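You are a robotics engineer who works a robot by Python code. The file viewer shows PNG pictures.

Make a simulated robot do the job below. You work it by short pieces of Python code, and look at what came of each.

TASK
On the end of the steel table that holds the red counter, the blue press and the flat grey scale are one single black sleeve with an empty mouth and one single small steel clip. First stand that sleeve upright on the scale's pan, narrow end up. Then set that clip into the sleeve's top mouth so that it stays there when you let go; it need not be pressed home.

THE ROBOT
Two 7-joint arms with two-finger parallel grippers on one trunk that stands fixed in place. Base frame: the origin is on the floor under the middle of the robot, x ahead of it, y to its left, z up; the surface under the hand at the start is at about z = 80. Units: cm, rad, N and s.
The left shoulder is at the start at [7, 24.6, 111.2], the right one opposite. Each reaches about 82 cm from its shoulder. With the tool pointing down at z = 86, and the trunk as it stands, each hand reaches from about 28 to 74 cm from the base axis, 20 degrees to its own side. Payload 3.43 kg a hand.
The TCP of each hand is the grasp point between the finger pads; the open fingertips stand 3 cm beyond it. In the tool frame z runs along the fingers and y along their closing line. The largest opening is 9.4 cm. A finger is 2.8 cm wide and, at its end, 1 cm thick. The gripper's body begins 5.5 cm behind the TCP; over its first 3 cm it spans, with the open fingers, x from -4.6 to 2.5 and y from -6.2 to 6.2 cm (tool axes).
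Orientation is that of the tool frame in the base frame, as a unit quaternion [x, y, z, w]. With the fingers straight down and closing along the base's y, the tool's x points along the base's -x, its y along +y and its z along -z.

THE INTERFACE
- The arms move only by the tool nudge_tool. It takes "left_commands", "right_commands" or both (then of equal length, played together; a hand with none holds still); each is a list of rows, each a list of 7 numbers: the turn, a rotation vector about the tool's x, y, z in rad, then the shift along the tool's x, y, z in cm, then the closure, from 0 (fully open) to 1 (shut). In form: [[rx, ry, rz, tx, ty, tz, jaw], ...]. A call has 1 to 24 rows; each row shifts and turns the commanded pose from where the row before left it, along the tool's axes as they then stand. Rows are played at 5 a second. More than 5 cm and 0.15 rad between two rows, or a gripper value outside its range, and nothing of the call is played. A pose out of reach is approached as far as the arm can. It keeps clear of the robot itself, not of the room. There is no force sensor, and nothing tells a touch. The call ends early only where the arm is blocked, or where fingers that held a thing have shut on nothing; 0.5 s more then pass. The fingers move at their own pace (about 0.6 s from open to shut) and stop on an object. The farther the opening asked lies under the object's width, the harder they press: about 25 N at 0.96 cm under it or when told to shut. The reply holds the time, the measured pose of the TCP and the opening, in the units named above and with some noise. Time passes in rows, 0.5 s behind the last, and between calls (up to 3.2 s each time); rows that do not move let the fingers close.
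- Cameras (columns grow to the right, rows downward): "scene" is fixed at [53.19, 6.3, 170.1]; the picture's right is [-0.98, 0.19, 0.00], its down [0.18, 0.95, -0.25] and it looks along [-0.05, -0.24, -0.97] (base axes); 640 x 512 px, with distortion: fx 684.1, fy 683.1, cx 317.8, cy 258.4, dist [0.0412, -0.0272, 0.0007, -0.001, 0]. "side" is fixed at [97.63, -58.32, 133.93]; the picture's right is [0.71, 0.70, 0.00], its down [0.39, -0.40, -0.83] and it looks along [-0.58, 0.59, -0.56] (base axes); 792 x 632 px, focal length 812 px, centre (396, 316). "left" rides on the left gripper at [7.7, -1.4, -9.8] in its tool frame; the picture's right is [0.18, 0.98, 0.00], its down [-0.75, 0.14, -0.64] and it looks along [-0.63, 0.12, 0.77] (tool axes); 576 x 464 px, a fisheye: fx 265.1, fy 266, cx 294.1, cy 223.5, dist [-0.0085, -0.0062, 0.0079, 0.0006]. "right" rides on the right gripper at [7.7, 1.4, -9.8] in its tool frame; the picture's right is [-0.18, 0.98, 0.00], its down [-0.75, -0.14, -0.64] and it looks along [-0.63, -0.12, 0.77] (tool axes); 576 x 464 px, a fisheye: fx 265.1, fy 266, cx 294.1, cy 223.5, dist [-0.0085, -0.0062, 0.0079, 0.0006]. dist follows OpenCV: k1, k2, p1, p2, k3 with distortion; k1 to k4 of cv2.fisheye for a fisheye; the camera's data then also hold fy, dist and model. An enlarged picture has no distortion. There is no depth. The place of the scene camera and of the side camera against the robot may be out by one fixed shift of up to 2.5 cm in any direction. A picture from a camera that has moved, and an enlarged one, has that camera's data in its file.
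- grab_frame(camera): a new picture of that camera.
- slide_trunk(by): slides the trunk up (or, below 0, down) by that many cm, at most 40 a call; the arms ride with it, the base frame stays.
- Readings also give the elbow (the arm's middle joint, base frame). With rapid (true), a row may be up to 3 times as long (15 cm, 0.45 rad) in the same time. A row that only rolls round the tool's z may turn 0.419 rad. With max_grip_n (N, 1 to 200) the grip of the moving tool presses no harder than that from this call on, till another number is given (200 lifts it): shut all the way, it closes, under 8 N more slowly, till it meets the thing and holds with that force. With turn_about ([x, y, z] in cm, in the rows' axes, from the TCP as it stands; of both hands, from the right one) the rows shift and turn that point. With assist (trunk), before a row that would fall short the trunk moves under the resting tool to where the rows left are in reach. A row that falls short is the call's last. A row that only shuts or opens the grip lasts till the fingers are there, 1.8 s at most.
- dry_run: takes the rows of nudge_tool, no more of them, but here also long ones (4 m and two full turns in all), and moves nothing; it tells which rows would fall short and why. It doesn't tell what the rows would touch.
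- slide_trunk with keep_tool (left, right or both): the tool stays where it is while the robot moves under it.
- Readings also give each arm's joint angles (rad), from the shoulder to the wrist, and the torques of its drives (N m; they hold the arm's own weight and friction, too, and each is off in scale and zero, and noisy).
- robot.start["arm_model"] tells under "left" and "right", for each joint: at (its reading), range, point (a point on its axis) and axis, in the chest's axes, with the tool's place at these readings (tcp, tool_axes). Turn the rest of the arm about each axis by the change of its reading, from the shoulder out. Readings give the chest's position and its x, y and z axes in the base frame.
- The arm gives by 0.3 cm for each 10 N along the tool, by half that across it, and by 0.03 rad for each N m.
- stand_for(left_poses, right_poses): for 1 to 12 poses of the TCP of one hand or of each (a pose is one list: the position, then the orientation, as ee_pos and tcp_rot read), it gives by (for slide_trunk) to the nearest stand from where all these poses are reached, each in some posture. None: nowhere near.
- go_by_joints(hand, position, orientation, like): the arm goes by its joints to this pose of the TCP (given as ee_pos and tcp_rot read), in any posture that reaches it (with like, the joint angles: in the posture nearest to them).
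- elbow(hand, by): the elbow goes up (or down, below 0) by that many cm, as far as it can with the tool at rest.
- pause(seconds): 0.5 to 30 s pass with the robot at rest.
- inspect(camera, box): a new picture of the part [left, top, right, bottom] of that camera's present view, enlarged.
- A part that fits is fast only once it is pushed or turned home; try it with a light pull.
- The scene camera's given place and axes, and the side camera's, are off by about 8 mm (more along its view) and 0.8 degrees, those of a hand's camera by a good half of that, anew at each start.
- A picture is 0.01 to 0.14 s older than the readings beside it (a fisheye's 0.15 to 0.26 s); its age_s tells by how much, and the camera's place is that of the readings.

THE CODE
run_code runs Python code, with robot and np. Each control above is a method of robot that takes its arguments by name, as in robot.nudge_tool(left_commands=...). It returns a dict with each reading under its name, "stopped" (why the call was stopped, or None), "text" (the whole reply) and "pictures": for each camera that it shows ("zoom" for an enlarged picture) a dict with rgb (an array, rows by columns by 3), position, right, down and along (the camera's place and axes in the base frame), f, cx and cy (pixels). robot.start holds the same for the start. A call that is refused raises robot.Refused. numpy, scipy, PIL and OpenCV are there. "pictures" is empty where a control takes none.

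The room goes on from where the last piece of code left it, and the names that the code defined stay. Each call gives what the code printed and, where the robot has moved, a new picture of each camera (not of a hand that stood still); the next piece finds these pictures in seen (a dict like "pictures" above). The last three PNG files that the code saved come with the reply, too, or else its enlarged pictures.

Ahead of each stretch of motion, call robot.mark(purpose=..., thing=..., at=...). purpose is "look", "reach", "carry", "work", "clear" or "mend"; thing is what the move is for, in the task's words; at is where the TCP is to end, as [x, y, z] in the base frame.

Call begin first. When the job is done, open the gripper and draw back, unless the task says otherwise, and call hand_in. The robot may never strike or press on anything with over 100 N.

Request:
begin()

```text
The code runs in /workdir/runs/start0.
t: 0.0
left_ee_pos: [55.96, 17.81, 107.41]
left_tcp_rot: [0.0, 1.0, 0.0, 0.001]
left_grip_width: 9.41
left_joint angles: [2.618, 0.012, 0.202, 1.4, 0.304, -1.459, 0.63]
left_joint torques: [15.36, 0.99, 0.57, -6.71, -0.06, 0.06, -0.16]
left_elbow: [23.9, 24.66, 134.61]
right_ee_pos: [52.71, -25.77, 107.76]
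right_tcp_rot: [0.0, 1.0, 0.0, 0.0]
right_grip_width: 9.41
right_joint angles: [2.752, 0.066, 0.028, 1.574, 0.319, -1.396, 0.429]
right_joint torques: [13.31, -0.31, 0.04, -6.85, 0.0, -0.17, 0.19]
right_elbow: [20.72, -26.23, 136.79]
trunk travel left (down, up): [-69.2, 14.8]
chest position: [-0.0, 0.05, 111.15]
chest axes: [[1.0, -0.0004, -0.0002], [0.0004, 1.0, 0.0], [0.0002, 0.0, 1.0]]
at 0 s; pictures: scene, right, left, side
```

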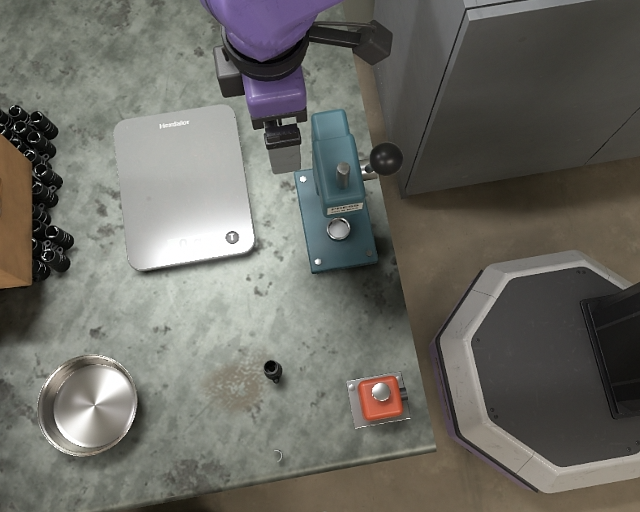

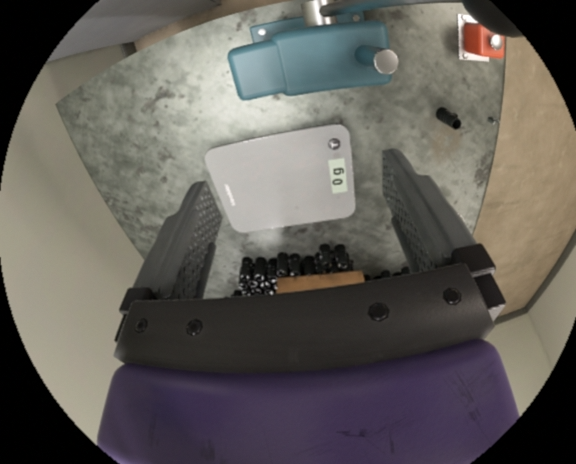

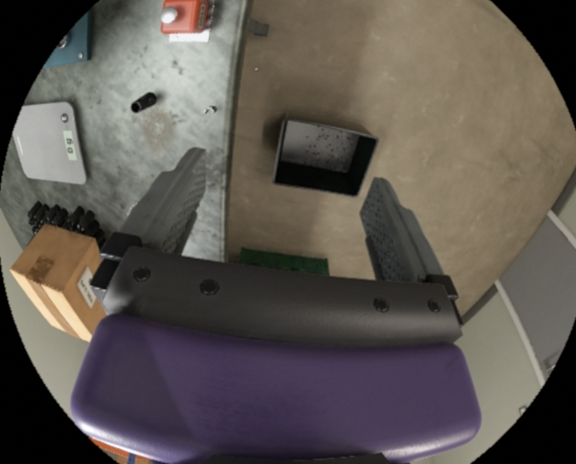

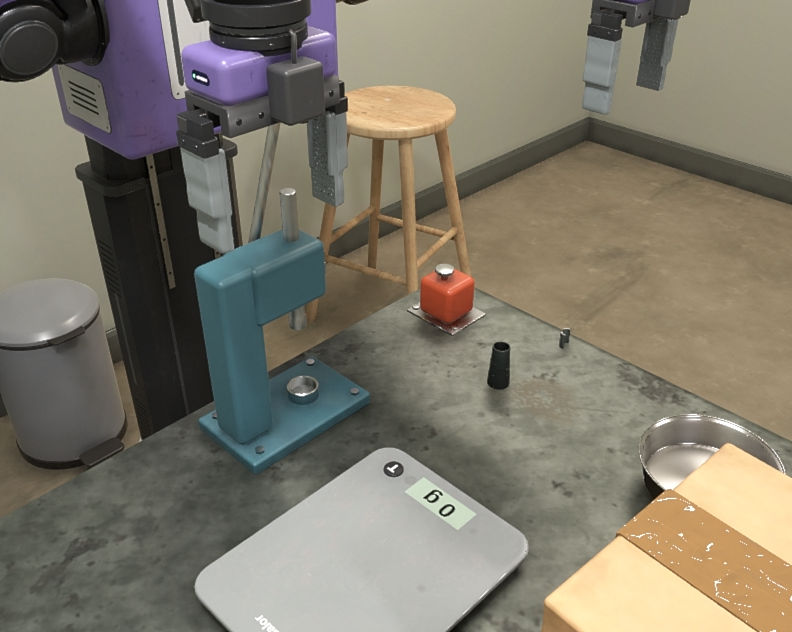

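```python
from PIL import Image
import cv2
print(robot.start.keys())
for k,v in robot.start['pictures'].items():
    print(k,{a:(b if a!='rgb' else b.shape) for a,b in v.items()})
def insp(cam,box,name=None):
    r=robot.inspect(camera=cam,box=box)
    p=r['pictures']['zoom']
    if name: Image.fromarray(p['rgb']).save(name)
    return p
z1=insp('side',[470,310,590,400],'a.png')
z2=insp('scene',[235,345,315,409],'b.png')
z3=insp('scene',[248,432,308,480],'c.png')
print({a:(b if a!='rgb' else b.shape) for a,b in z1.items()})
print(robot.start['arm_model'])
```

```text
dict_keys(['stopped', 'text', 't', 'left_ee_pos', 'left_tcp_rot', 'left_grip_width', 'left_joint angles', 'left_joint torques', 'left_elbow', 'right_ee_pos', 'right_tcp_rot', 'right_grip_width', 'right_joint angles', 'right_joint torques', 'right_elbow', 'trunk travel left (down, up)', 'chest position', 'chest axes', 'pictures', 'arm_model'])
scene {'position': array([ 53.19,   6.3 , 170.1 ]), 'right': array([-0.9824,  0.187 ,  0.    ]), 'down': array([ 0.1811,  0.9516, -0.2483]), 'along': array([-0.0464, -0.244 , -0.9687]), 'f': 684.1, 'cx': 317.8, 'cy': 258.4, 'fy': 683.1, 'dist': array([ 0.0412, -0.0272,  0.0007, -0.001 ,  0.    ]), 'model': 'radial', 'age_s': 0.043, 'rgb': (512, 640, 3)}
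right {'position': array([ 45.05, -24.31, 117.54]), 'right': array([1.857e-01, 9.826e-01, 6.000e-04]), 'down': array([ 0.7541, -0.143 ,  0.641 ]), 'along': array([ 0.6299, -0.1187, -0.7675]), 'f': 265.1, 'cx': 294.1, 'cy': 223.5, 'fy': 266.0, 'dist': array([-0.0085, -0.0062,  0.0079,  0.0006]), 'model': 'fisheye', 'age_s': 0.202, 'rgb': (464, 576, 3)}
left {'position': array([ 48.34,  16.58, 117.21]), 'right': array([-1.842e-01,  9.828e-01, -2.000e-04]), 'down': array([0.7545, 0.1416, 0.6408]), 'along': array([ 0.6299,  0.1179, -0.7677]), 'f': 265.1, 'cx': 294.1, 'cy': 223.5, 'fy': 266.0, 'dist': array([-0.0085, -0.0062,  0.0079,  0.0006]), 'model': 'fisheye', 'age_s': 0.21, 'rgb': (464, 576, 3)}
side {'position': array([ 97.63, -58.32, 133.93]), 'right': array([0.7106, 0.7036, 0.    ]), 'down': array([ 0.3924, -0.3962, -0.8301]), 'along': array([-0.5841,  0.5898, -0.5576]), 'f': 811.6, 'cx': 396.0, 'cy': 316.0, 'age_s': 0.035, 'rgb': (632, 792, 3)}
{'position': array([ 97.63, -58.32, 133.93]), 'right': array([0.7106, 0.7036, 0.    ]), 'down': array([ 0.3924, -0.3962, -0.8301]), 'along': array([-0.5841,  0.5898, -0.5576]), 'f': 5356.8, 'cx': -488.4, 'cy': 58.6, 'age_s': 0.035, 'rgb': (632, 792, 3)}
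{'left': {'at': [2.61799, 0.01152, 0.20298, 1.39958, 0.30316, -1.45979, 0.63041], 'range': [[-1.15192, 2.96706], [-0.40143, 2.56563], [-2.56563, 2.56563], [0.03491, 2.51327], [-2.86234, 2.86234], [-2.86234, 2.86234], [-3.00197, 3.00197]], 'point': [[6.98, 17.71, 0.01], [6.98, 24.63, 0.01], [11.32, 24.73, 7.53], [23.97, 24.37, 23.64], [34.88, 22.4, 22.85], [55.85, 17.93, 15.28], [55.85, 17.93, 9.78]], 'axis': [[0.0, -1.0, 0.0], [-0.8661, 0.0, 0.4999], [-0.4998, -0.0116, -0.866], [0.1689, 0.9794, -0.1106], [-0.9222, 0.1966, 0.3329], [-0.5109, -0.6993, 0.5001], [-0.0004, 0.0001, 1.0]], 'slides': [False, False, False, False, False, False, False], 'tcp': [55.86, 17.93, -3.72], 'tool_axes': [[-1.0, 0.0003, -0.0004], [0.0003, 1.0, -0.0001], [0.0004, -0.0001, -1.0]]}, 'right': {'at': [2.75256, 0.06632, 0.02845, 1.57411, 0.31922, -1.39609, 0.42848], 'range': [[-1.15192, 2.96706], [-0.40143, 2.56563], [-2.56563, 2.56563], [0.03491, 2.51327], [-2.86234, 2.86234], [-2.86234, 2.86234], [-3.00197, 3.00197]], 'point': [[6.98, -17.7, 0.01], [6.98, -24.63, 0.01], [10.27, -25.2, 8.03], [20.68, -26.46, 25.62], [31.71, -26.35, 24.29], [52.73, -25.7, 15.63], [52.73, -25.7, 10.13]], 'axis': [[0.0, -1.0, 0.0], [0.9253, 0.0, -0.3792], [0.3783, -0.0663, 0.9233], [-0.0012, 0.9974, 0.0721], [0.9244, 0.0286, -0.3804], [0.3596, -0.7877, -0.5002], [0.0002, 0.0001, -1.0]], 'slides': [False, False, False, False, False, False, False], 'tcp': [52.73, -25.7, -3.37], 'tool_axes': [[-1.0, 0.0003, -0.0002], [0.0003, 1.0, 0.0001], [0.0002, 0.0001, -1.0]]}}
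at 0 s; pictures: a.png, b.png, c.png
```

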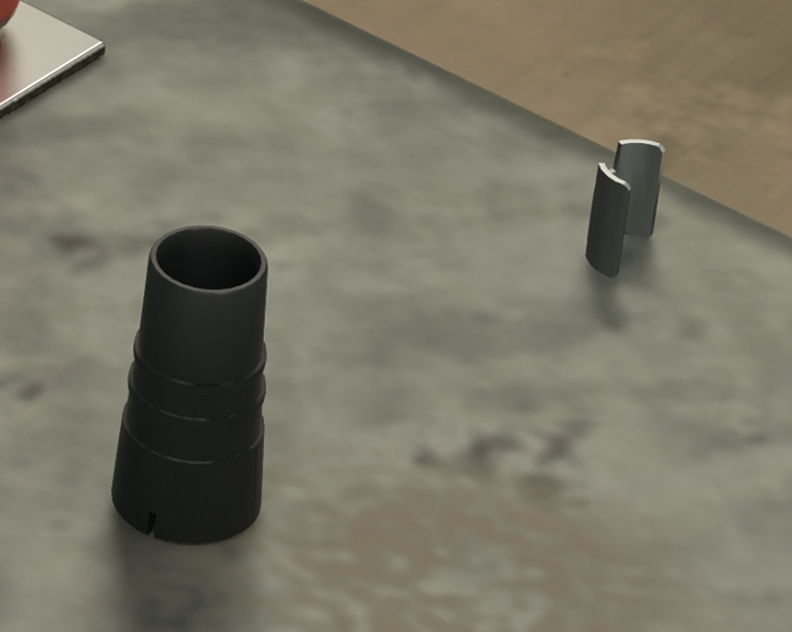

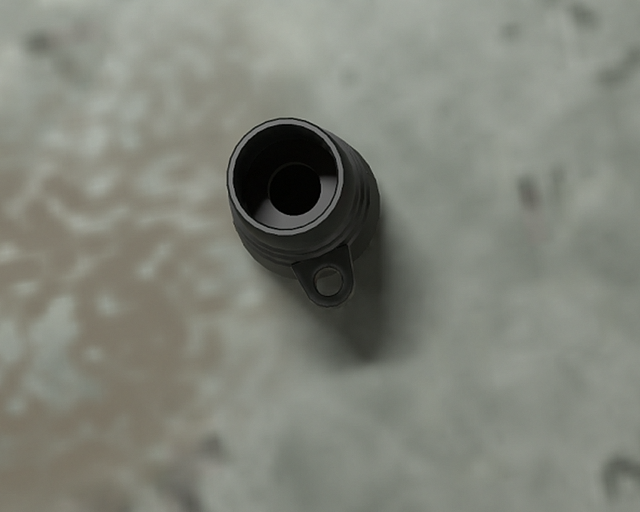

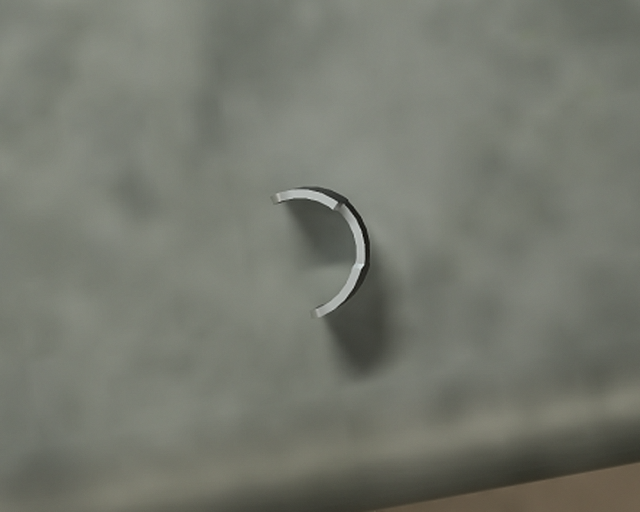

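```python
z4=insp('side',[545,320,585,352],'a.png')
z5=insp('left',[190,94,230,126],'b.png')
z6=insp('right',[472,104,512,136],'c.png')
```

```text
at 0 s; pictures: a.png, b.png, c.png
```

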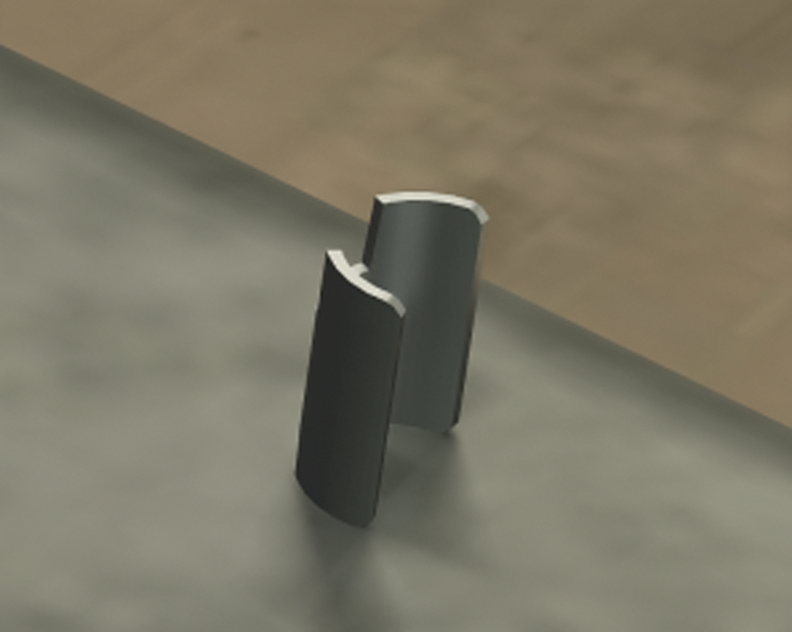

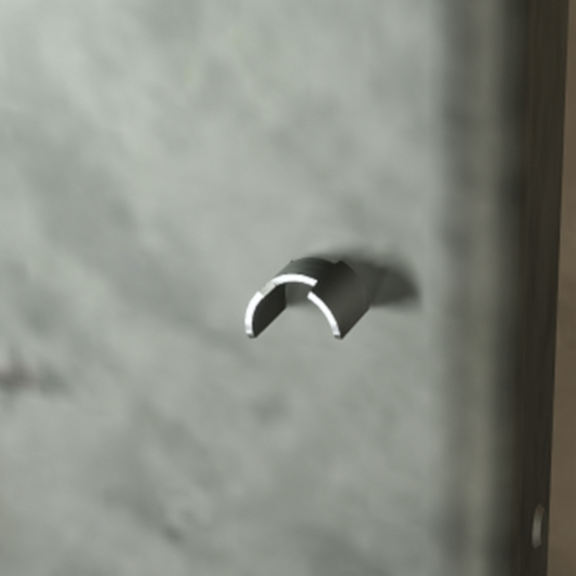

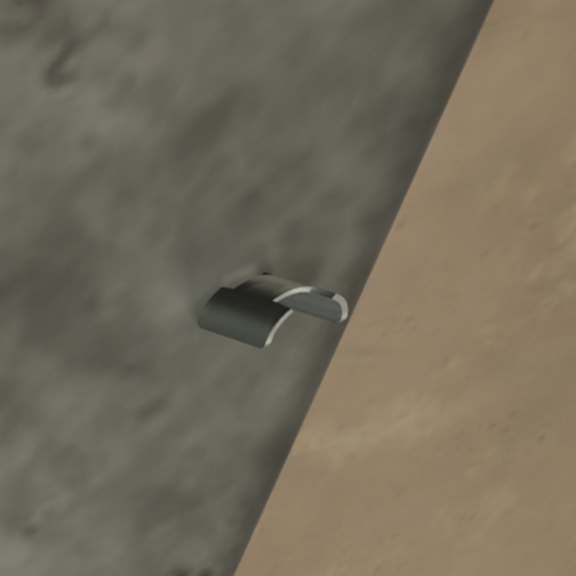

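```python
z7=insp('scene',[0,98,70,154],'a.png')
z8=insp('left',[124,82,164,122],'b.png')
z9=insp('right',[428,98,468,138],'c.png')
for z in (z4,z5,z6,z8,z9): print({a:(b if a!='rgb' else b.shape) for a,b in z.items()})
```

```text
{'position': array([ 97.63, -58.32, 133.93]), 'right': array([0.7106, 0.7036, 0.    ]), 'down': array([ 0.3924, -0.3962, -0.8301]), 'along': array([-0.5841,  0.5898, -0.5576]), 'f': 12986.1, 'cx': -2308.0, 'cy': -4.0, 'age_s': 0.035, 'rgb': (632, 792, 3)}
{'position': array([ 48.34,  16.58, 117.21]), 'right': array([-1.842e-01,  9.828e-01, -2.000e-04]), 'down': array([0.7545, 0.1416, 0.6408]), 'along': array([ 0.6299,  0.1179, -0.7677]), 'f': 2148.8, 'cx': 1055.7, 'cy': 1317.2, 'age_s': 0.21, 'rgb': (576, 576, 3)}
{'position': array([ 45.05, -24.31, 117.54]), 'right': array([1.857e-01, 9.826e-01, 6.000e-04]), 'down': array([ 0.7541, -0.143 ,  0.641 ]), 'along': array([ 0.6299, -0.1187, -0.7675]), 'f': 1557.2, 'cx': -1306.1, 'cy': 1122.4, 'age_s': 0.202, 'rgb': (576, 576, 3)}
{'position': array([ 48.34,  16.58, 117.21]), 'right': array([-1.842e-01,  9.828e-01, -2.000e-04]), 'down': array([0.7545, 0.1416, 0.6408]), 'along': array([ 0.6299,  0.1179, -0.7677]), 'f': 2001.8, 'cx': 1714.0, 'cy': 1440.8, 'age_s': 0.21, 'rgb': (576, 576, 3)}
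{'position': array([ 45.05, -24.31, 117.54]), 'right': array([1.857e-01, 9.826e-01, 6.000e-04]), 'down': array([ 0.7541, -0.143 ,  0.641 ]), 'along': array([ 0.6299, -0.1187, -0.7675]), 'f': 2058.1, 'cx': -1189.6, 'cy': 1301.1, 'age_s': 0.202, 'rgb': (576, 576, 3)}
at 0 s; pictures: a.png, b.png, c.png
```

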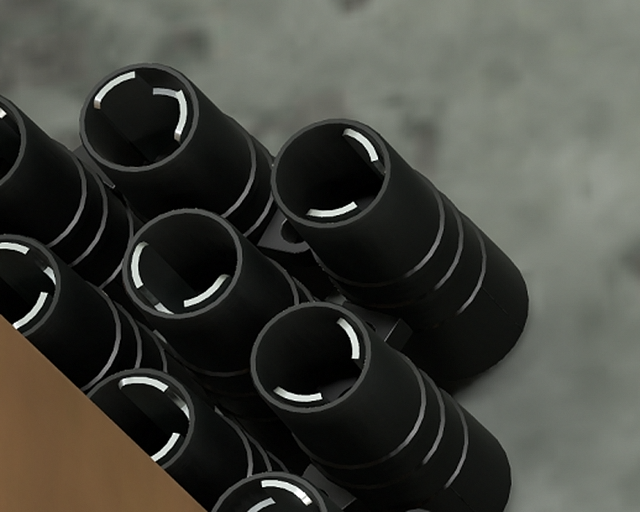

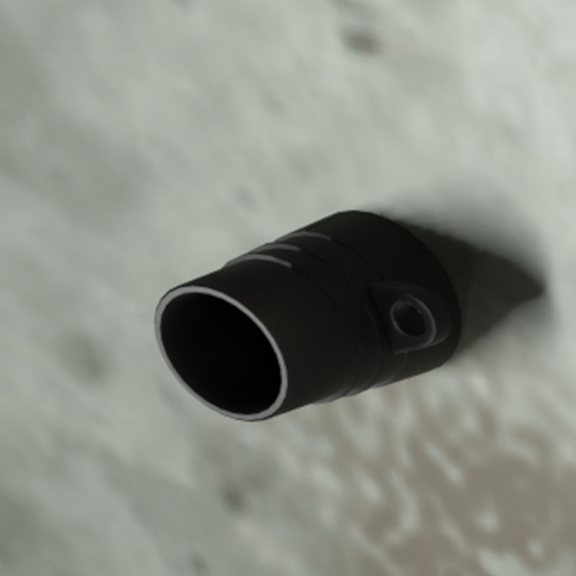

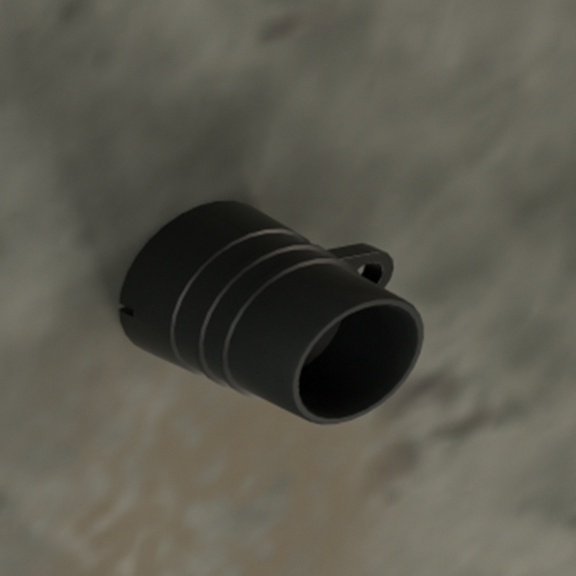

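```python
from scipy.spatial.transform import Rotation as R
from scipy.optimize import least_squares
def ray(p,u,v):
    f=p['f'];fy=p.get('fy',f)
    if 'dist' in p and p.get('model') is not None:
        K=np.array([[f,0,p['cx']],[0,fy,p['cy']],[0,0,1.]])
        pt=np.array([[[u,v]]],float)
        if p['model']=='fisheye': x,y=cv2.fisheye.undistortPoints(pt,K,np.array(p['dist'],float))[0,0]
        else: x,y=cv2.undistortPoints(pt,K,np.array(p['dist'],float))[0,0]
    else:
        x=(u-p['cx'])/f;y=(v-p['cy'])/fy
    d=x*p['right']+y*p['down']+p['along']
    return np.array(p['position'],float),d/np.linalg.norm(d)
def proj(p,X):
    X=np.atleast_2d(X)-p['position']
    c=np.c_[X@p['right'],X@p['down'],X@p['along']]
    f=p['f'];fy=p.get('fy',f)
    if 'dist' in p and p.get('model') is not None:
        K=np.array([[f,0,p['cx']],[0,fy,p['cy']],[0,0,1.]])
        if p['model']=='fisheye': return cv2.fisheye.projectPoints(c[:,None,:],np.zeros(3),np.zeros(3),K,np.array(p['dist'],float))[0][:,0]
        return cv2.projectPoints(c,np.zeros(3),np.zeros(3),K,np.array(p['dist'],float))[0][:,0]
    return np.c_[p['cx']+f*c[:,0]/c[:,2],p['cy']+fy*c[:,1]/c[:,2]]
def tri(rays):
    A=np.zeros((3,3));b=np.zeros(3)
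    for o,d in rays:
        M=np.eye(3)-np.outer(d,d);A+=M;b+=M@o
    X=np.linalg.solve(A,b)
    return X,[round(float(np.linalg.norm(np.cross(X-o,d))),2) for o,d in rays]
def onz(r,z):
    o,d=r;return o+d*(z-o[2])/d[2]
np.set_printoptions(precision=3,suppress=True)
rs=dict(side=ray(z1,208.5,259),scene=ray(z2,285.5,177),left=ray(z8,221,353.5),right=ray(z9,358.5,361.5))
import itertools
for a,b in itertools.combinations(rs,2): print(a,b,tri([rs[a],rs[b]]))
print(tri(list(rs.values())))
# clip top tip on +y side
rs=dict(side=ray(z4,484,217),scene=ray(z3,316,315),left=ray(z5,339,336),right=ray(z6,343,319))
for a,b in itertools.combinations(rs,2): print(a,b,tri([rs[a],rs[b]]))
rs=dict(side=ray(z4,402,312),scene=ray(z3,275,199),left=ray(z5,250,335),right=ray(z6,267,345))
for a,b in itertools.combinations(rs,2): print(a,b,tri([rs[a],rs[b]]))
```

```text
side scene (array([57.544, -2.573, 84.619]), [0.16, 0.16])
side left (array([58.418, -3.262, 85.367]), [0.15, 0.15])
side right (array([58.113, -3.222, 85.135]), [0.11, 0.11])
scene left (array([57.623, -2.216, 87.195]), [0.38, 0.38])
scene right (array([57.827, -2.856, 84.641]), [0.46, 0.46])
left right (array([58.356, -3.272, 85.092]), [0.26, 0.26])
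(array([58.023, -3.016, 85.146]), [0.06, 0.75, 0.59, 0.29])
side scene (array([58.77 ,  8.645, 81.736]), [0.12, 0.12])
side left (array([59.589,  7.595, 82.648]), [0.07, 0.07])
side right (array([59.22 ,  7.96 , 82.162]), [0.13, 0.13])
scene left (array([58.439,  8.508, 86.195]), [0.06, 0.06])
scene right (array([59.035,  8.452, 81.555]), [0.38, 0.38])
left right (array([59.386,  7.618, 82.427]), [0.32, 0.32])
side scene (array([59.02 ,  7.284, 81.728]), [0.12, 0.12])
side left (array([59.832,  6.266, 82.632]), [0.06, 0.06])
side right (array([59.471,  6.624, 82.158]), [0.13, 0.13])
scene left (array([58.708,  7.231, 85.956]), [0.09, 0.09])
scene right (array([59.278,  7.079, 81.589]), [0.38, 0.38])
left right (array([59.625,  6.29 , 82.439]), [0.31, 0.31])
at 0 s; pictures: none, as the robot has not moved
```

```python
f1=insp('right',[160,170,240,250],'a.png')
f2=insp('right',[370,140,450,220],'b.png')
f3=insp('side',[170,100,370,260],'c.png')
```

```text
at 0 s; pictures: a.png, b.png, c.png
```

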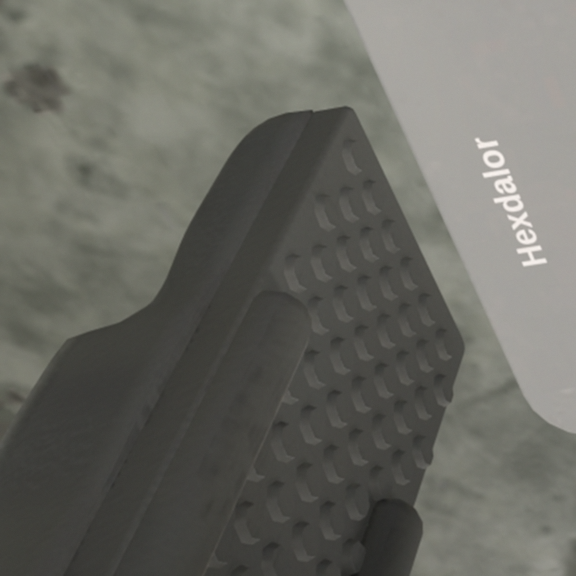

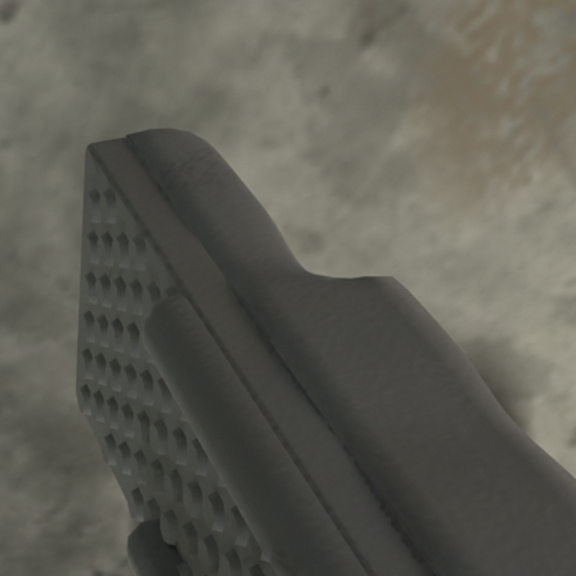

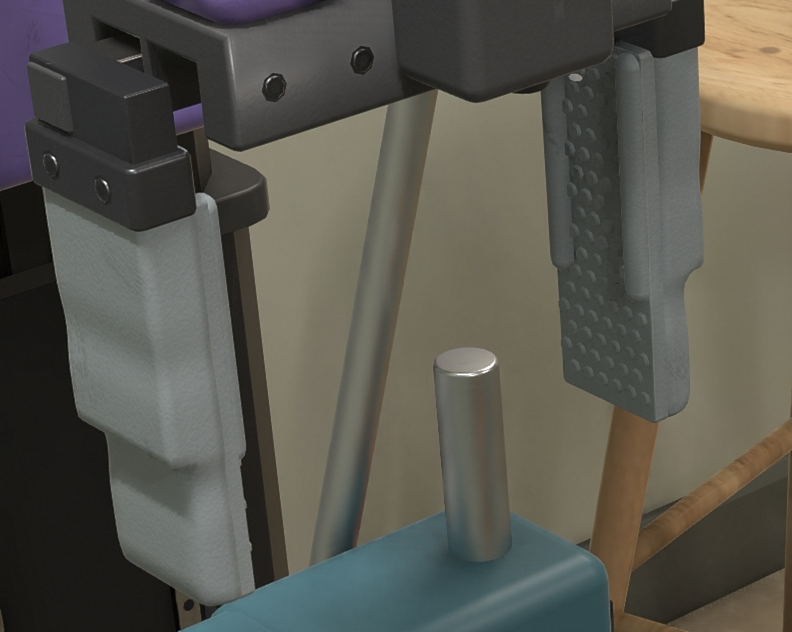

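```python
st=robot.start
Rr=R.from_quat(st['right_tcp_rot']);pr=np.array(st['right_ee_pos'])
def corners(w):
    return np.array([[1.4,-w/2,3],[-1.4,-w/2,3],[1.4,w/2,3],[-1.4,w/2,3]])
C=Rr.apply(corners(9.4))+pr
print(proj(f1,C[:2]),proj(f2,C[2:]),proj(f3,C))
r=robot.grab_frame(camera='right');print(r.keys(),r['text'])
def ortho(p,x0,x1,y0,y1,z,res):
    xs=np.arange(x0,x1,res);ys=np.arange(y0,y1,res)
    Y,X=np.meshgrid(ys,xs)
    P=np.c_[X.ravel(),Y.ravel(),np.full(X.size,z)]
    uv=proj(p,P).reshape(len(xs),len(ys),2).astype(np.float32)
    return cv2.remap(p['rgb'],uv[...,0],uv[...,1],cv2.INTER_CUBIC)
P0=st['pictures']
ims=[ortho(P0[k],35,85,-50,15,80,0.1) for k in ('scene','side','left','right')]
Image.fromarray(np.vstack([np.hstack(ims[:2]),np.hstack(ims[2:])])).save('a.png')
```

```text
[[364.645  91.992]
 [475.334 332.614]] [[ 42.601 143.54 ]
 [ 37.649 391.826]] [[178.964 585.109]
 [268.62  638.18 ]
 [564.418 424.998]
 [656.168 469.334]]
dict_keys(['stopped', 'text', 'taken', 'pictures']) taken
at 0 s; pictures: a.png
```

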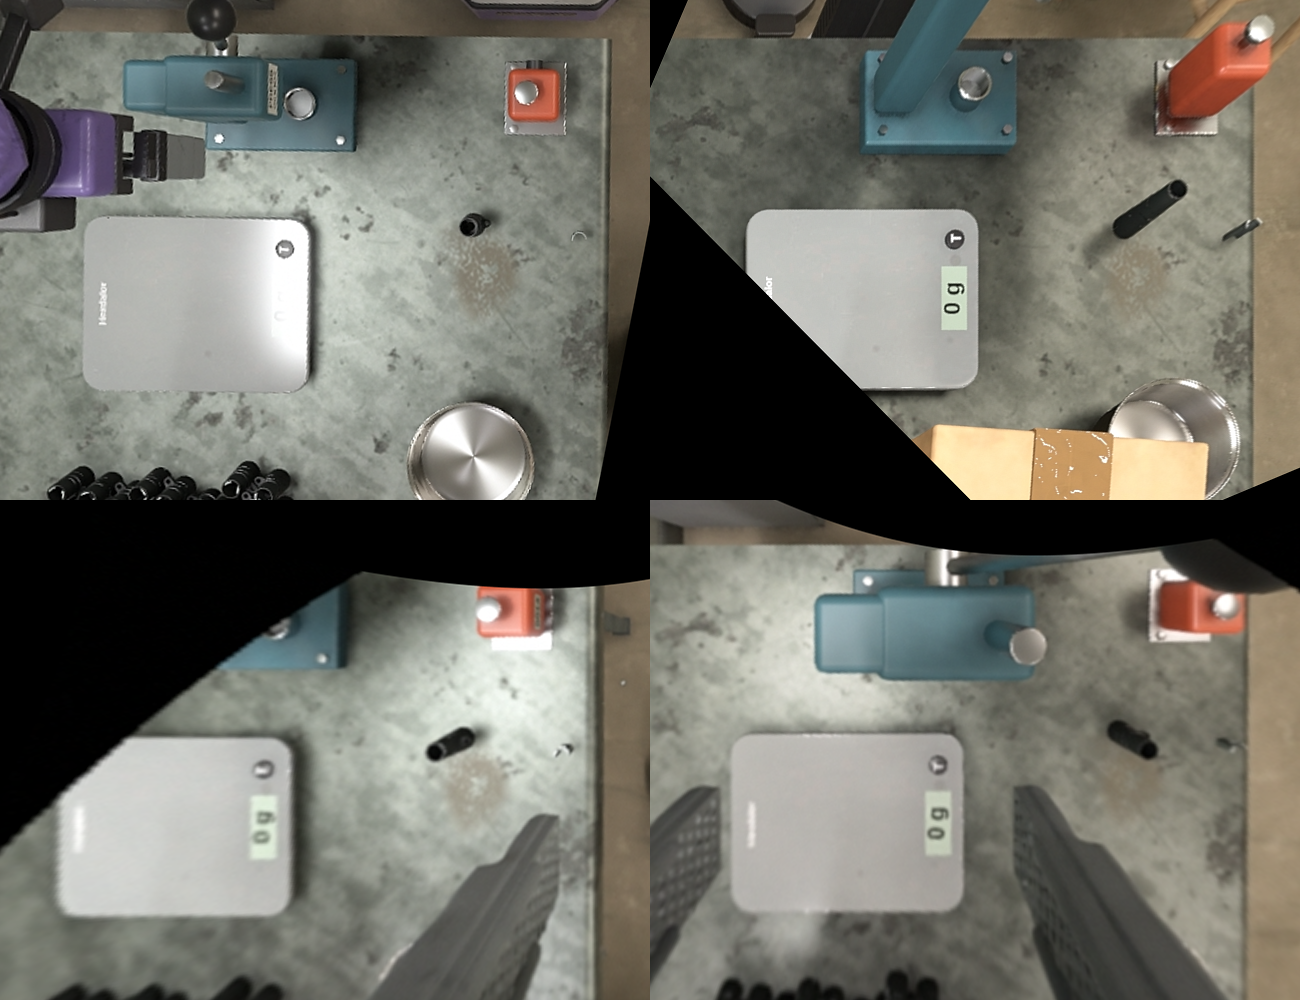

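```python
import time
SZ=dict(scene=(640,512),side=(792,632),left=(576,464),right=(576,464))
def zoom_at(cam,full,X,half):
    u,v=proj(full,X)[0];W,H=SZ[cam]
    hv=half if cam in('left','right') else half*0.8
    l=int(round(np.clip(u-half,0,W-2*half)));t=int(round(np.clip(v-hv,0,H-2*hv)))
    return insp(cam,[l,t,int(l+2*half),int(t+2*hv)])
G=dict(x0=38,x1=84,y0=-48,y1=11,res=0.04)
def mosaic(cam,boxes,z=80,G=G):
    xs=np.arange(G['x0'],G['x1'],G['res']);ys=np.arange(G['y0'],G['y1'],G['res'])
    Y,X=np.meshgrid(ys,xs);P=np.c_[X.ravel(),Y.ravel(),np.full(X.size,z)]
    out=np.zeros((len(xs),len(ys),3),np.uint8)
    for b in boxes:
        p=insp(cam,b)
        uv=proj(p,P).reshape(len(xs),len(ys),2).astype(np.float32)-0.5
        H,W=p['rgb'].shape[:2]
        m=(uv[...,0]>2)&(uv[...,0]<W-3)&(uv[...,1]>2)&(uv[...,1]<H-3)&(((P-p['position'])@p['along'])>0).reshape(X.shape)
        im=cv2.remap(p['rgb'],uv[...,0],uv[...,1],cv2.INTER_LINEAR)
        out[m]=im[m]
    return out
def tiles(l,t,r,b,w,h): return [[x,y,x+w,y+h] for x in range(l,r-w+1,w-4) for y in range(t,b-h+1,h-4)]
t0=time.time()
M={}
M['scene']=mosaic('scene',tiles(0,60,480,512,150,120)+tiles(0,392,480,512,150,120))
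M['side']=mosaic('side',tiles(0,300,792,632,200,160))
M['left']=mosaic('left',tiles(50,10,250,230,70,70)+tiles(170,10,250,230,70,70))
M['right']=mosaic('right',tiles(120,10,520,270,80,80))
print(time.time()-t0)
Image.fromarray(np.vstack([np.hstack([M['scene'],M['side']]),np.hstack([M['left'],M['right']])])).resize((1475,1150)).save('a.png')
```

```text
27.181143045425415
at 0 s; pictures: a.png
```

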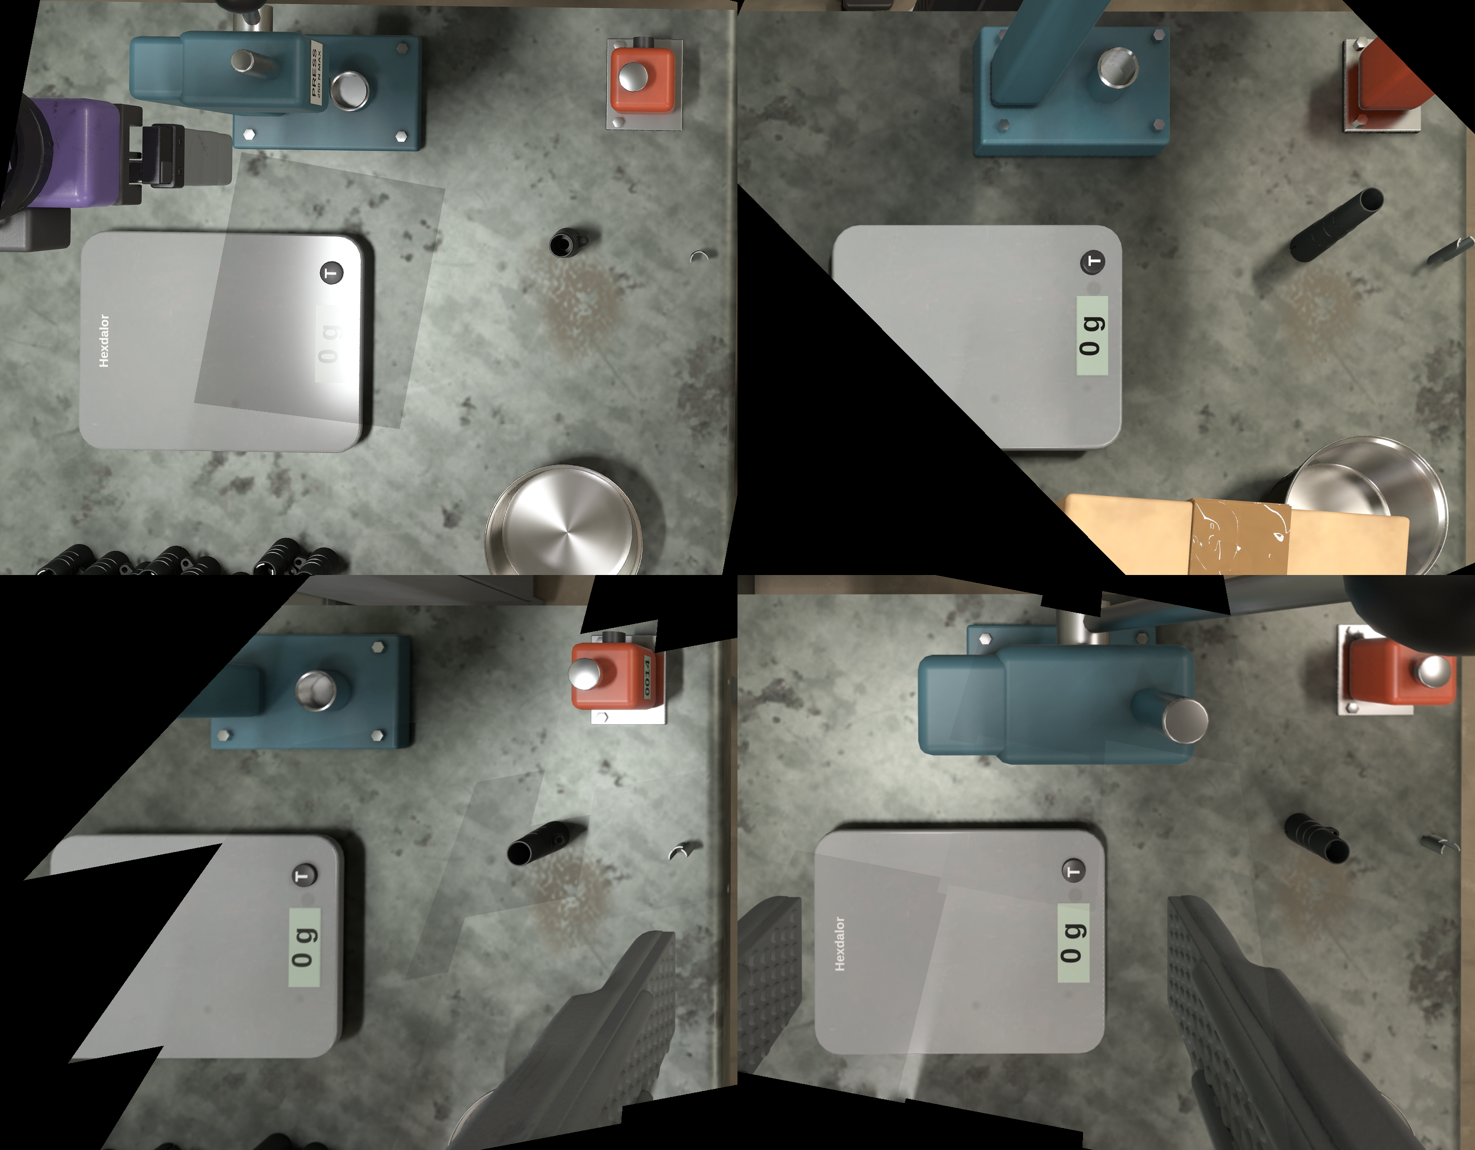

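```python
def hp(im):
    g=np.log(cv2.cvtColor(im,cv2.COLOR_RGB2GRAY).astype(np.float32)+10)
    return cv2.GaussianBlur(g,(0,0),1.5)-cv2.GaussianBlur(g,(0,0),12)
def match(A,B,i,j,h=40,s=45):
    if i-h-s<0 or j-h-s<0 or i+h+s>=A.shape[0] or j+h+s>=A.shape[1]: return None
    c=cv2.matchTemplate(B[i-h-s:i+h+s+1,j-h-s:j+h+s+1],A[i-h:i+h+1,j-h:j+h+1],cv2.TM_CCOEFF_NORMED)
    a,b=np.unravel_index(np.argmax(c),c.shape)
    if a in(0,2*s) or b in(0,2*s): return None
    da=0.5*(c[a-1,b]-c[a+1,b])/(c[a-1,b]-2*c[a,b]+c[a+1,b]);db=0.5*(c[a,b-1]-c[a,b+1])/(c[a,b-1]-2*c[a,b]+c[a,b+1])
    return i+a-s+da,j+b-s+db,c[a,b]
H={k:hp(v) for k,v in M.items()}
def g2w(i,j,G=G,z=80): return np.array([G['x0']+i*G['res'],G['y0']+j*G['res'],z])
def free(x,y,m=1.8):
    for (a,b,c,d) in [(38,50.5,-38,-14),(45,58.5,-48,-29),(56.5,74.5,-42,-18),(40.5,49,0,7),(56,59,-4.5,0),(57.5,59.5,7,9),(75,90,-9.5,4),(81,90,-46,-20)]:
        if a-m<x<b+m and c-m<y<d+m: return False
    return True
tracks=[]
for i in range(90,H['scene'].shape[0]-85,40):
    for j in range(90,H['scene'].shape[1]-85,40):
        w=g2w(i,j)
        if not free(w[0],w[1]): continue
        t={'scene':w}
        for k in('side','left','right'):
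            m=match(H['scene'],H[k],i,j)
            if m and m[2]>0.8: t[k]=g2w(m[0],m[1])
        if len(t)>1: tracks.append(t)
print(len(tracks),{k:sum(k in t for t in tracks) for k in H})
g1=insp('left',[150,135,230,215]);g2=insp('left',[345,165,425,245]);g3=insp('side',[570,40,690,136]);g4=insp('scene',[255,125,325,181]);g5=insp('side',[290,165,360,221]);g6=insp('side',[180,210,250,266])
Image.fromarray(np.hstack([g1['rgb'],g2['rgb']])).save('a.png')
Image.fromarray(np.hstack([g3['rgb'],g5['rgb']])).save('b.png')
Image.fromarray(g4['rgb']).save('c.png')
```

```text
233 {'scene': 233, 'side': 172, 'left': 153, 'right': 141}
at 0 s; pictures: a.png, b.png, c.png
```

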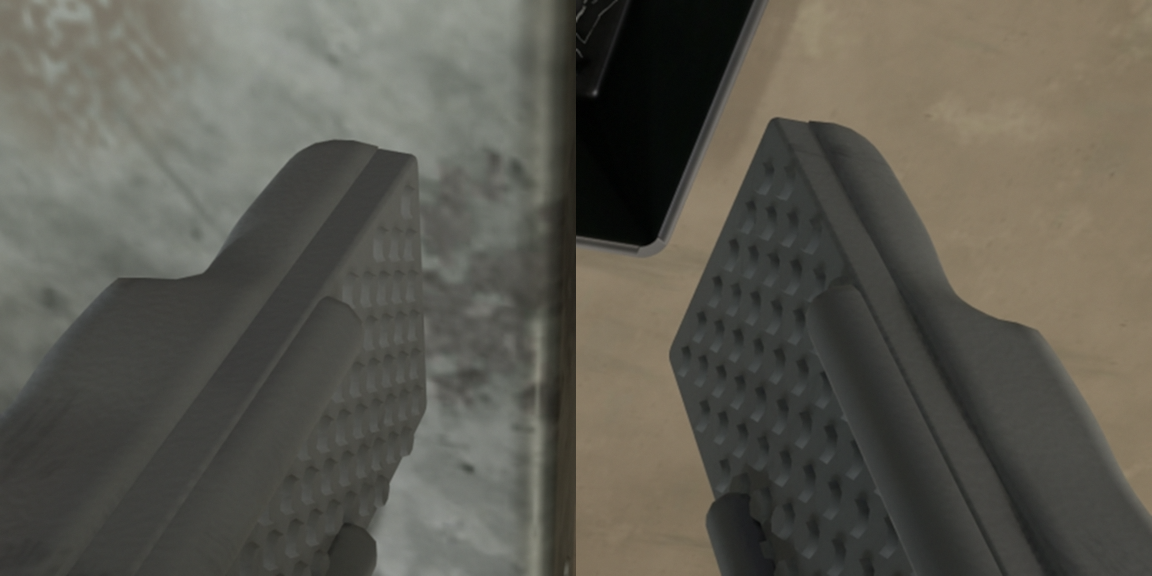

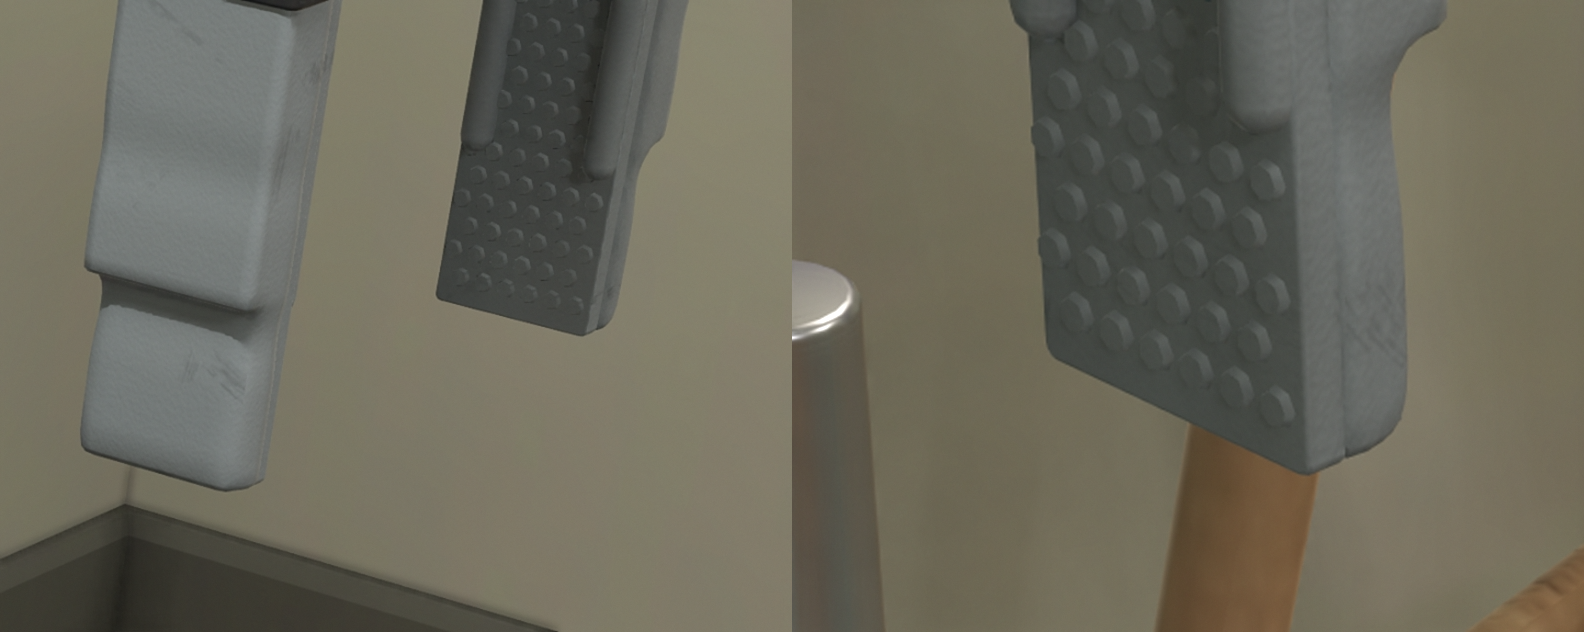

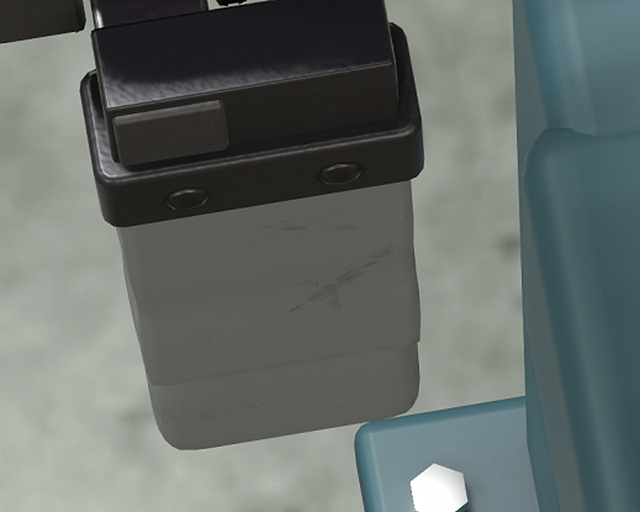

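```python
cams=['scene','side','left','right']
def axes(p): 
    A=np.array([p['right'],p['down'],p['along']]).T
    return R.from_matrix(A).as_matrix()
def cdir_px(p,u,v):
    o,d=ray(p,u,v);return axes(p).T@d
def cdir_w(p,w):
    d=w-p['position'];return axes(p).T@(d/np.linalg.norm(d))
def corr(p,c):
    A=axes(p);q=dict(p);q['position']=p['position']+A@c[:3];B=A@R.from_rotvec(c[3:]).as_matrix()
    q['right'],q['down'],q['along']=B.T;return q
D=np.full((len(tracks),4,3),np.nan)
for n,t in enumerate(tracks):
    for k,w in t.items(): D[n,cams.index(k)]=cdir_w(P0[k],w)
# (cam,pic,hand,sx,sy,u,v)
FO=[('right',f1,'right',1,-1,351,106),('right',f1,'right',-1,-1,466,349),('right',f2,'right',1,1,87,144),('right',f2,'right',-1,1,77,399),
    ('left',g1,'left',1,-1,417,154),('left',g1,'left',-1,-1,427,407),('left',g2,'left',1,1,772-576,117),('left',g2,'left',-1,1,668-576,356),
    ('side',g3,'left',1,1,435,299),('side',g3,'left',-1,1,585,337),('side',g5,'right',1,1,1048-792,356),('side',g5,'right',-1,1,1308-792,476)]
FP=[[('side',z1,208.5,259),('scene',z2,285.5,177),('left',z8,221,353.5),('right',z9,358.5,361.5)]]
HP={h:(np.array(st[h+'_ee_pos']),R.from_quat(st[h+'_tcp_rot'])) for h in('left','right')}
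def resid(x,det=False):
    c={k:x[6*i:6*i+6] for i,k in enumerate(cams)};zt=x[24];a,e,L=x[25:28];he={'left':x[28:31],'right':x[31:34]}
    Q={k:corr(P0[k],c[k]) for k in cams}
    for h in he: Q[h]['position']=Q[h]['position']+he[h]
    W=np.zeros_like(D)
    for i,k in enumerate(cams):
        d=D[:,i]@axes(Q[k]).T;o=Q[k]['position'];W[:,i]=o+d*((zt-o[2])/d[:,2])[:,None]
    r1=(W-np.nanmean(W,1,keepdims=True))[...,:2];r1=r1[~np.isnan(r1)]
    r2=[]
    for k,p,h,sx,sy,u,v in FO:
        X=HP[h][0]+he[h]+HP[h][1].apply([sx*a,sy*(4.7+e),L]);d=axes(Q[k])@cdir_px(p,u,v)
        r2+=list(np.cross(X-Q[k]['position'],d))
    for t in FP:
        rr=[(Q[k]['position'],axes(Q[k])@cdir_px(p,u,v)) for k,p,u,v in t];X,_=tri(rr)
        for o,d in rr:r2+=list(np.cross(X-o,d))
    pri=np.r_[c['scene'][:3]/1.5,c['scene'][3:]/0.012,c['side'][:3]/1.5,c['side'][3:]/0.012,c['left'][:3]/0.35,c['left'][3:]/0.006,c['right'][:3]/0.35,c['right'][3:]/0.006,(a-1.39)/0.03,(e-0.05)/0.06,(L-2.98)/0.04,x[28:34]/0.05]
    if det: return r1,np.array(r2)
    return np.r_[r1/0.02,np.array(r2)/0.02,pri]
x0=np.zeros(34);x0[24:28]=[80,1.39,0.05,3]
s=least_squares(resid,x0,loss='soft_l1',f_scale=2,x_scale='jac')
r1,r2=resid(s.x,True);print(np.std(r1),np.median(abs(r1)),r2.reshape(-1,3))
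CC={k:s.x[6*i:6*i+6] for i,k in enumerate(cams)};print(CC,s.x[24:])
print(np.sqrt(np.diag(np.linalg.inv(s.jac.T@s.jac))))
HE={'left':s.x[28:31],'right':s.x[31:34]}
```

```text
0.10569785956495388 0.005397270070674032 [[ 0.008  0.007  0.   ]
 [ 0.002  0.005 -0.001]
 [-0.001  0.    -0.   ]
 [-0.001 -0.017 -0.006]
 [-0.001  0.014 -0.005]
 [ 0.002  0.034 -0.008]
 [-0.005 -0.012 -0.008]
 [-0.006 -0.009 -0.008]
 [ 0.004  0.002 -0.001]
 [ 0.007  0.002 -0.004]
 [-0.    -0.01  -0.014]
 [ 0.01   0.012  0.   ]
 [-0.002 -0.004 -0.003]
 [-0.004 -0.01   0.001]
 [-0.001  0.012 -0.008]
 [ 0.008 -0.001  0.003]]
{'scene': array([-0.736,  0.11 ,  2.514,  0.006, -0.009, -0.01 ]), 'side': array([-0.053,  0.503,  1.906,  0.   ,  0.003, -0.   ]), 'left': array([0.091, 0.157, 0.052, 0.008, 0.002, 0.002]), 'right': array([-0.146, -0.253,  0.719, -0.005,  0.   ,  0.004])} [80.391  1.359  0.02   2.971 -0.08  -0.322 -0.02   0.08   0.313  0.024]
[0.105 0.214 0.432 0.001 0.001 0.001 0.183 0.14  0.494 0.    0.001 0.001
 0.016 0.032 0.103 0.    0.001 0.001 0.016 0.031 0.099 0.    0.001 0.001
 0.174 0.011 0.032 0.04  0.059 0.261 0.038 0.059 0.25  0.038]
at 0 s; pictures: none, as the robot has not moved
```

```python
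def trackerr(x):
    c={k:x[6*i:6*i+6] for i,k in enumerate(cams)};zt=x[24];he={'left':x[28:31],'right':x[31:34]}
    Q={k:corr(P0[k],c[k]) for k in cams}
    for h in he: Q[h]['position']=Q[h]['position']+he[h]
    W=np.zeros_like(D)
    for i,k in enumerate(cams):
        d=D[:,i]@axes(Q[k]).T;o=Q[k]['position'];W[:,i]=o+d*((zt-o[2])/d[:,2])[:,None]
    return np.nanmax(np.linalg.norm(W-np.nanmean(W,1,keepdims=True),axis=2),1)
e=trackerr(s.x);D=D[e<0.03];print(len(D))
s=least_squares(resid,s.x,x_scale='jac')
r1,r2=resid(s.x,True);print(np.std(r1),np.std(r2))
CC={k:s.x[6*i:6*i+6].copy() for i,k in enumerate(cams)};print(CC,s.x[24:])
HE={'left':s.x[28:31].copy(),'right':s.x[31:34].copy()};ZT=s.x[24]
def cc(k,p,he=None):
    q=corr(p,CC[k])
    if he is not None: q['position']=q['position']+he
    return q
def c0(k,p): return cc(k,p,HE.get(k))
def T(l): return tri([ray(c0(k,p),u,v) for k,p,u,v in l])
print('sleeve top',T(FP[0]))
print('clipB',T([('side',z4,484,217),('scene',z3,316,315),('left',z5,339,336),('right',z6,343,319)]))
print('clipA',T([('side',z4,402,312),('scene',z3,275,199),('left',z5,250,335),('right',z6,267,345)]))
print('T btn',T([('side',P0['side'],393.5,469),('scene',P0['scene'],232.5,237.5),('left',P0['left'],64.5,118.5),('right',P0['right'],335,144)]))
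print('rod top',T([('side',P0['side'],288,191),('scene',P0['scene'],343.5,168),('right',P0['right'],386,62)]))
print('ball',ray(c0('scene',P0['scene']),386,158))
for z in (105,110,115,120): print(onz(ray(c0('scene',P0['scene']),386,158),z), onz(ray(c0('right',P0['right']),500,5),z))
k1=insp('side',[370,445,490,541],'a.png');k2=insp('right',[305,130,375,200],'b.png');k3=insp('side',[200,60,360,260],'c.png')
```

```text
210
0.007295735128174568 0.007768764366489301
{'scene': array([-0.798, -0.031,  1.602,  0.005, -0.008, -0.011]), 'side': array([-0.236,  0.716,  0.878, -0.   ,  0.004, -0.001]), 'left': array([ 0.103,  0.197, -0.118,  0.009,  0.002,  0.002]), 'right': array([-0.158, -0.225,  0.543, -0.005,  0.001,  0.004])} [80.019  1.374  0.074  2.974 -0.06   0.001 -0.02   0.06  -0.     0.023]
sleeve top (array([58.483, -3.49 , 84.71 ]), [0.0, 0.01, 0.01, 0.01])
clipB (array([59.602,  7.554, 81.846]), [0.03, 0.02, 0.01, 0.02])
clipA (array([59.85 ,  6.212, 81.854]), [0.03, 0.01, 0.03, 0.03])
T btn (array([ 60.961, -21.437,  81.932]), [0.03, 0.02, 0.09, 0.06])
rod top (array([ 47.009, -20.051, 103.472]), [0.03, 0.03, 0.05])
ball (array([ 53.894,   5.731, 168.555]), array([-0.16 , -0.367, -0.916]))
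[ 42.798 -19.711 105.   ] [ 43.506 -13.913 105.   ]
[ 43.671 -17.709 110.   ] [ 44.234 -18.323 110.   ]
[ 44.544 -15.708 115.   ] [ 44.962 -22.732 115.   ]
[ 45.417 -13.706 120.   ] [ 45.69  -27.142 120.   ]
at 0 s; pictures: a.png, b.png, c.png
```

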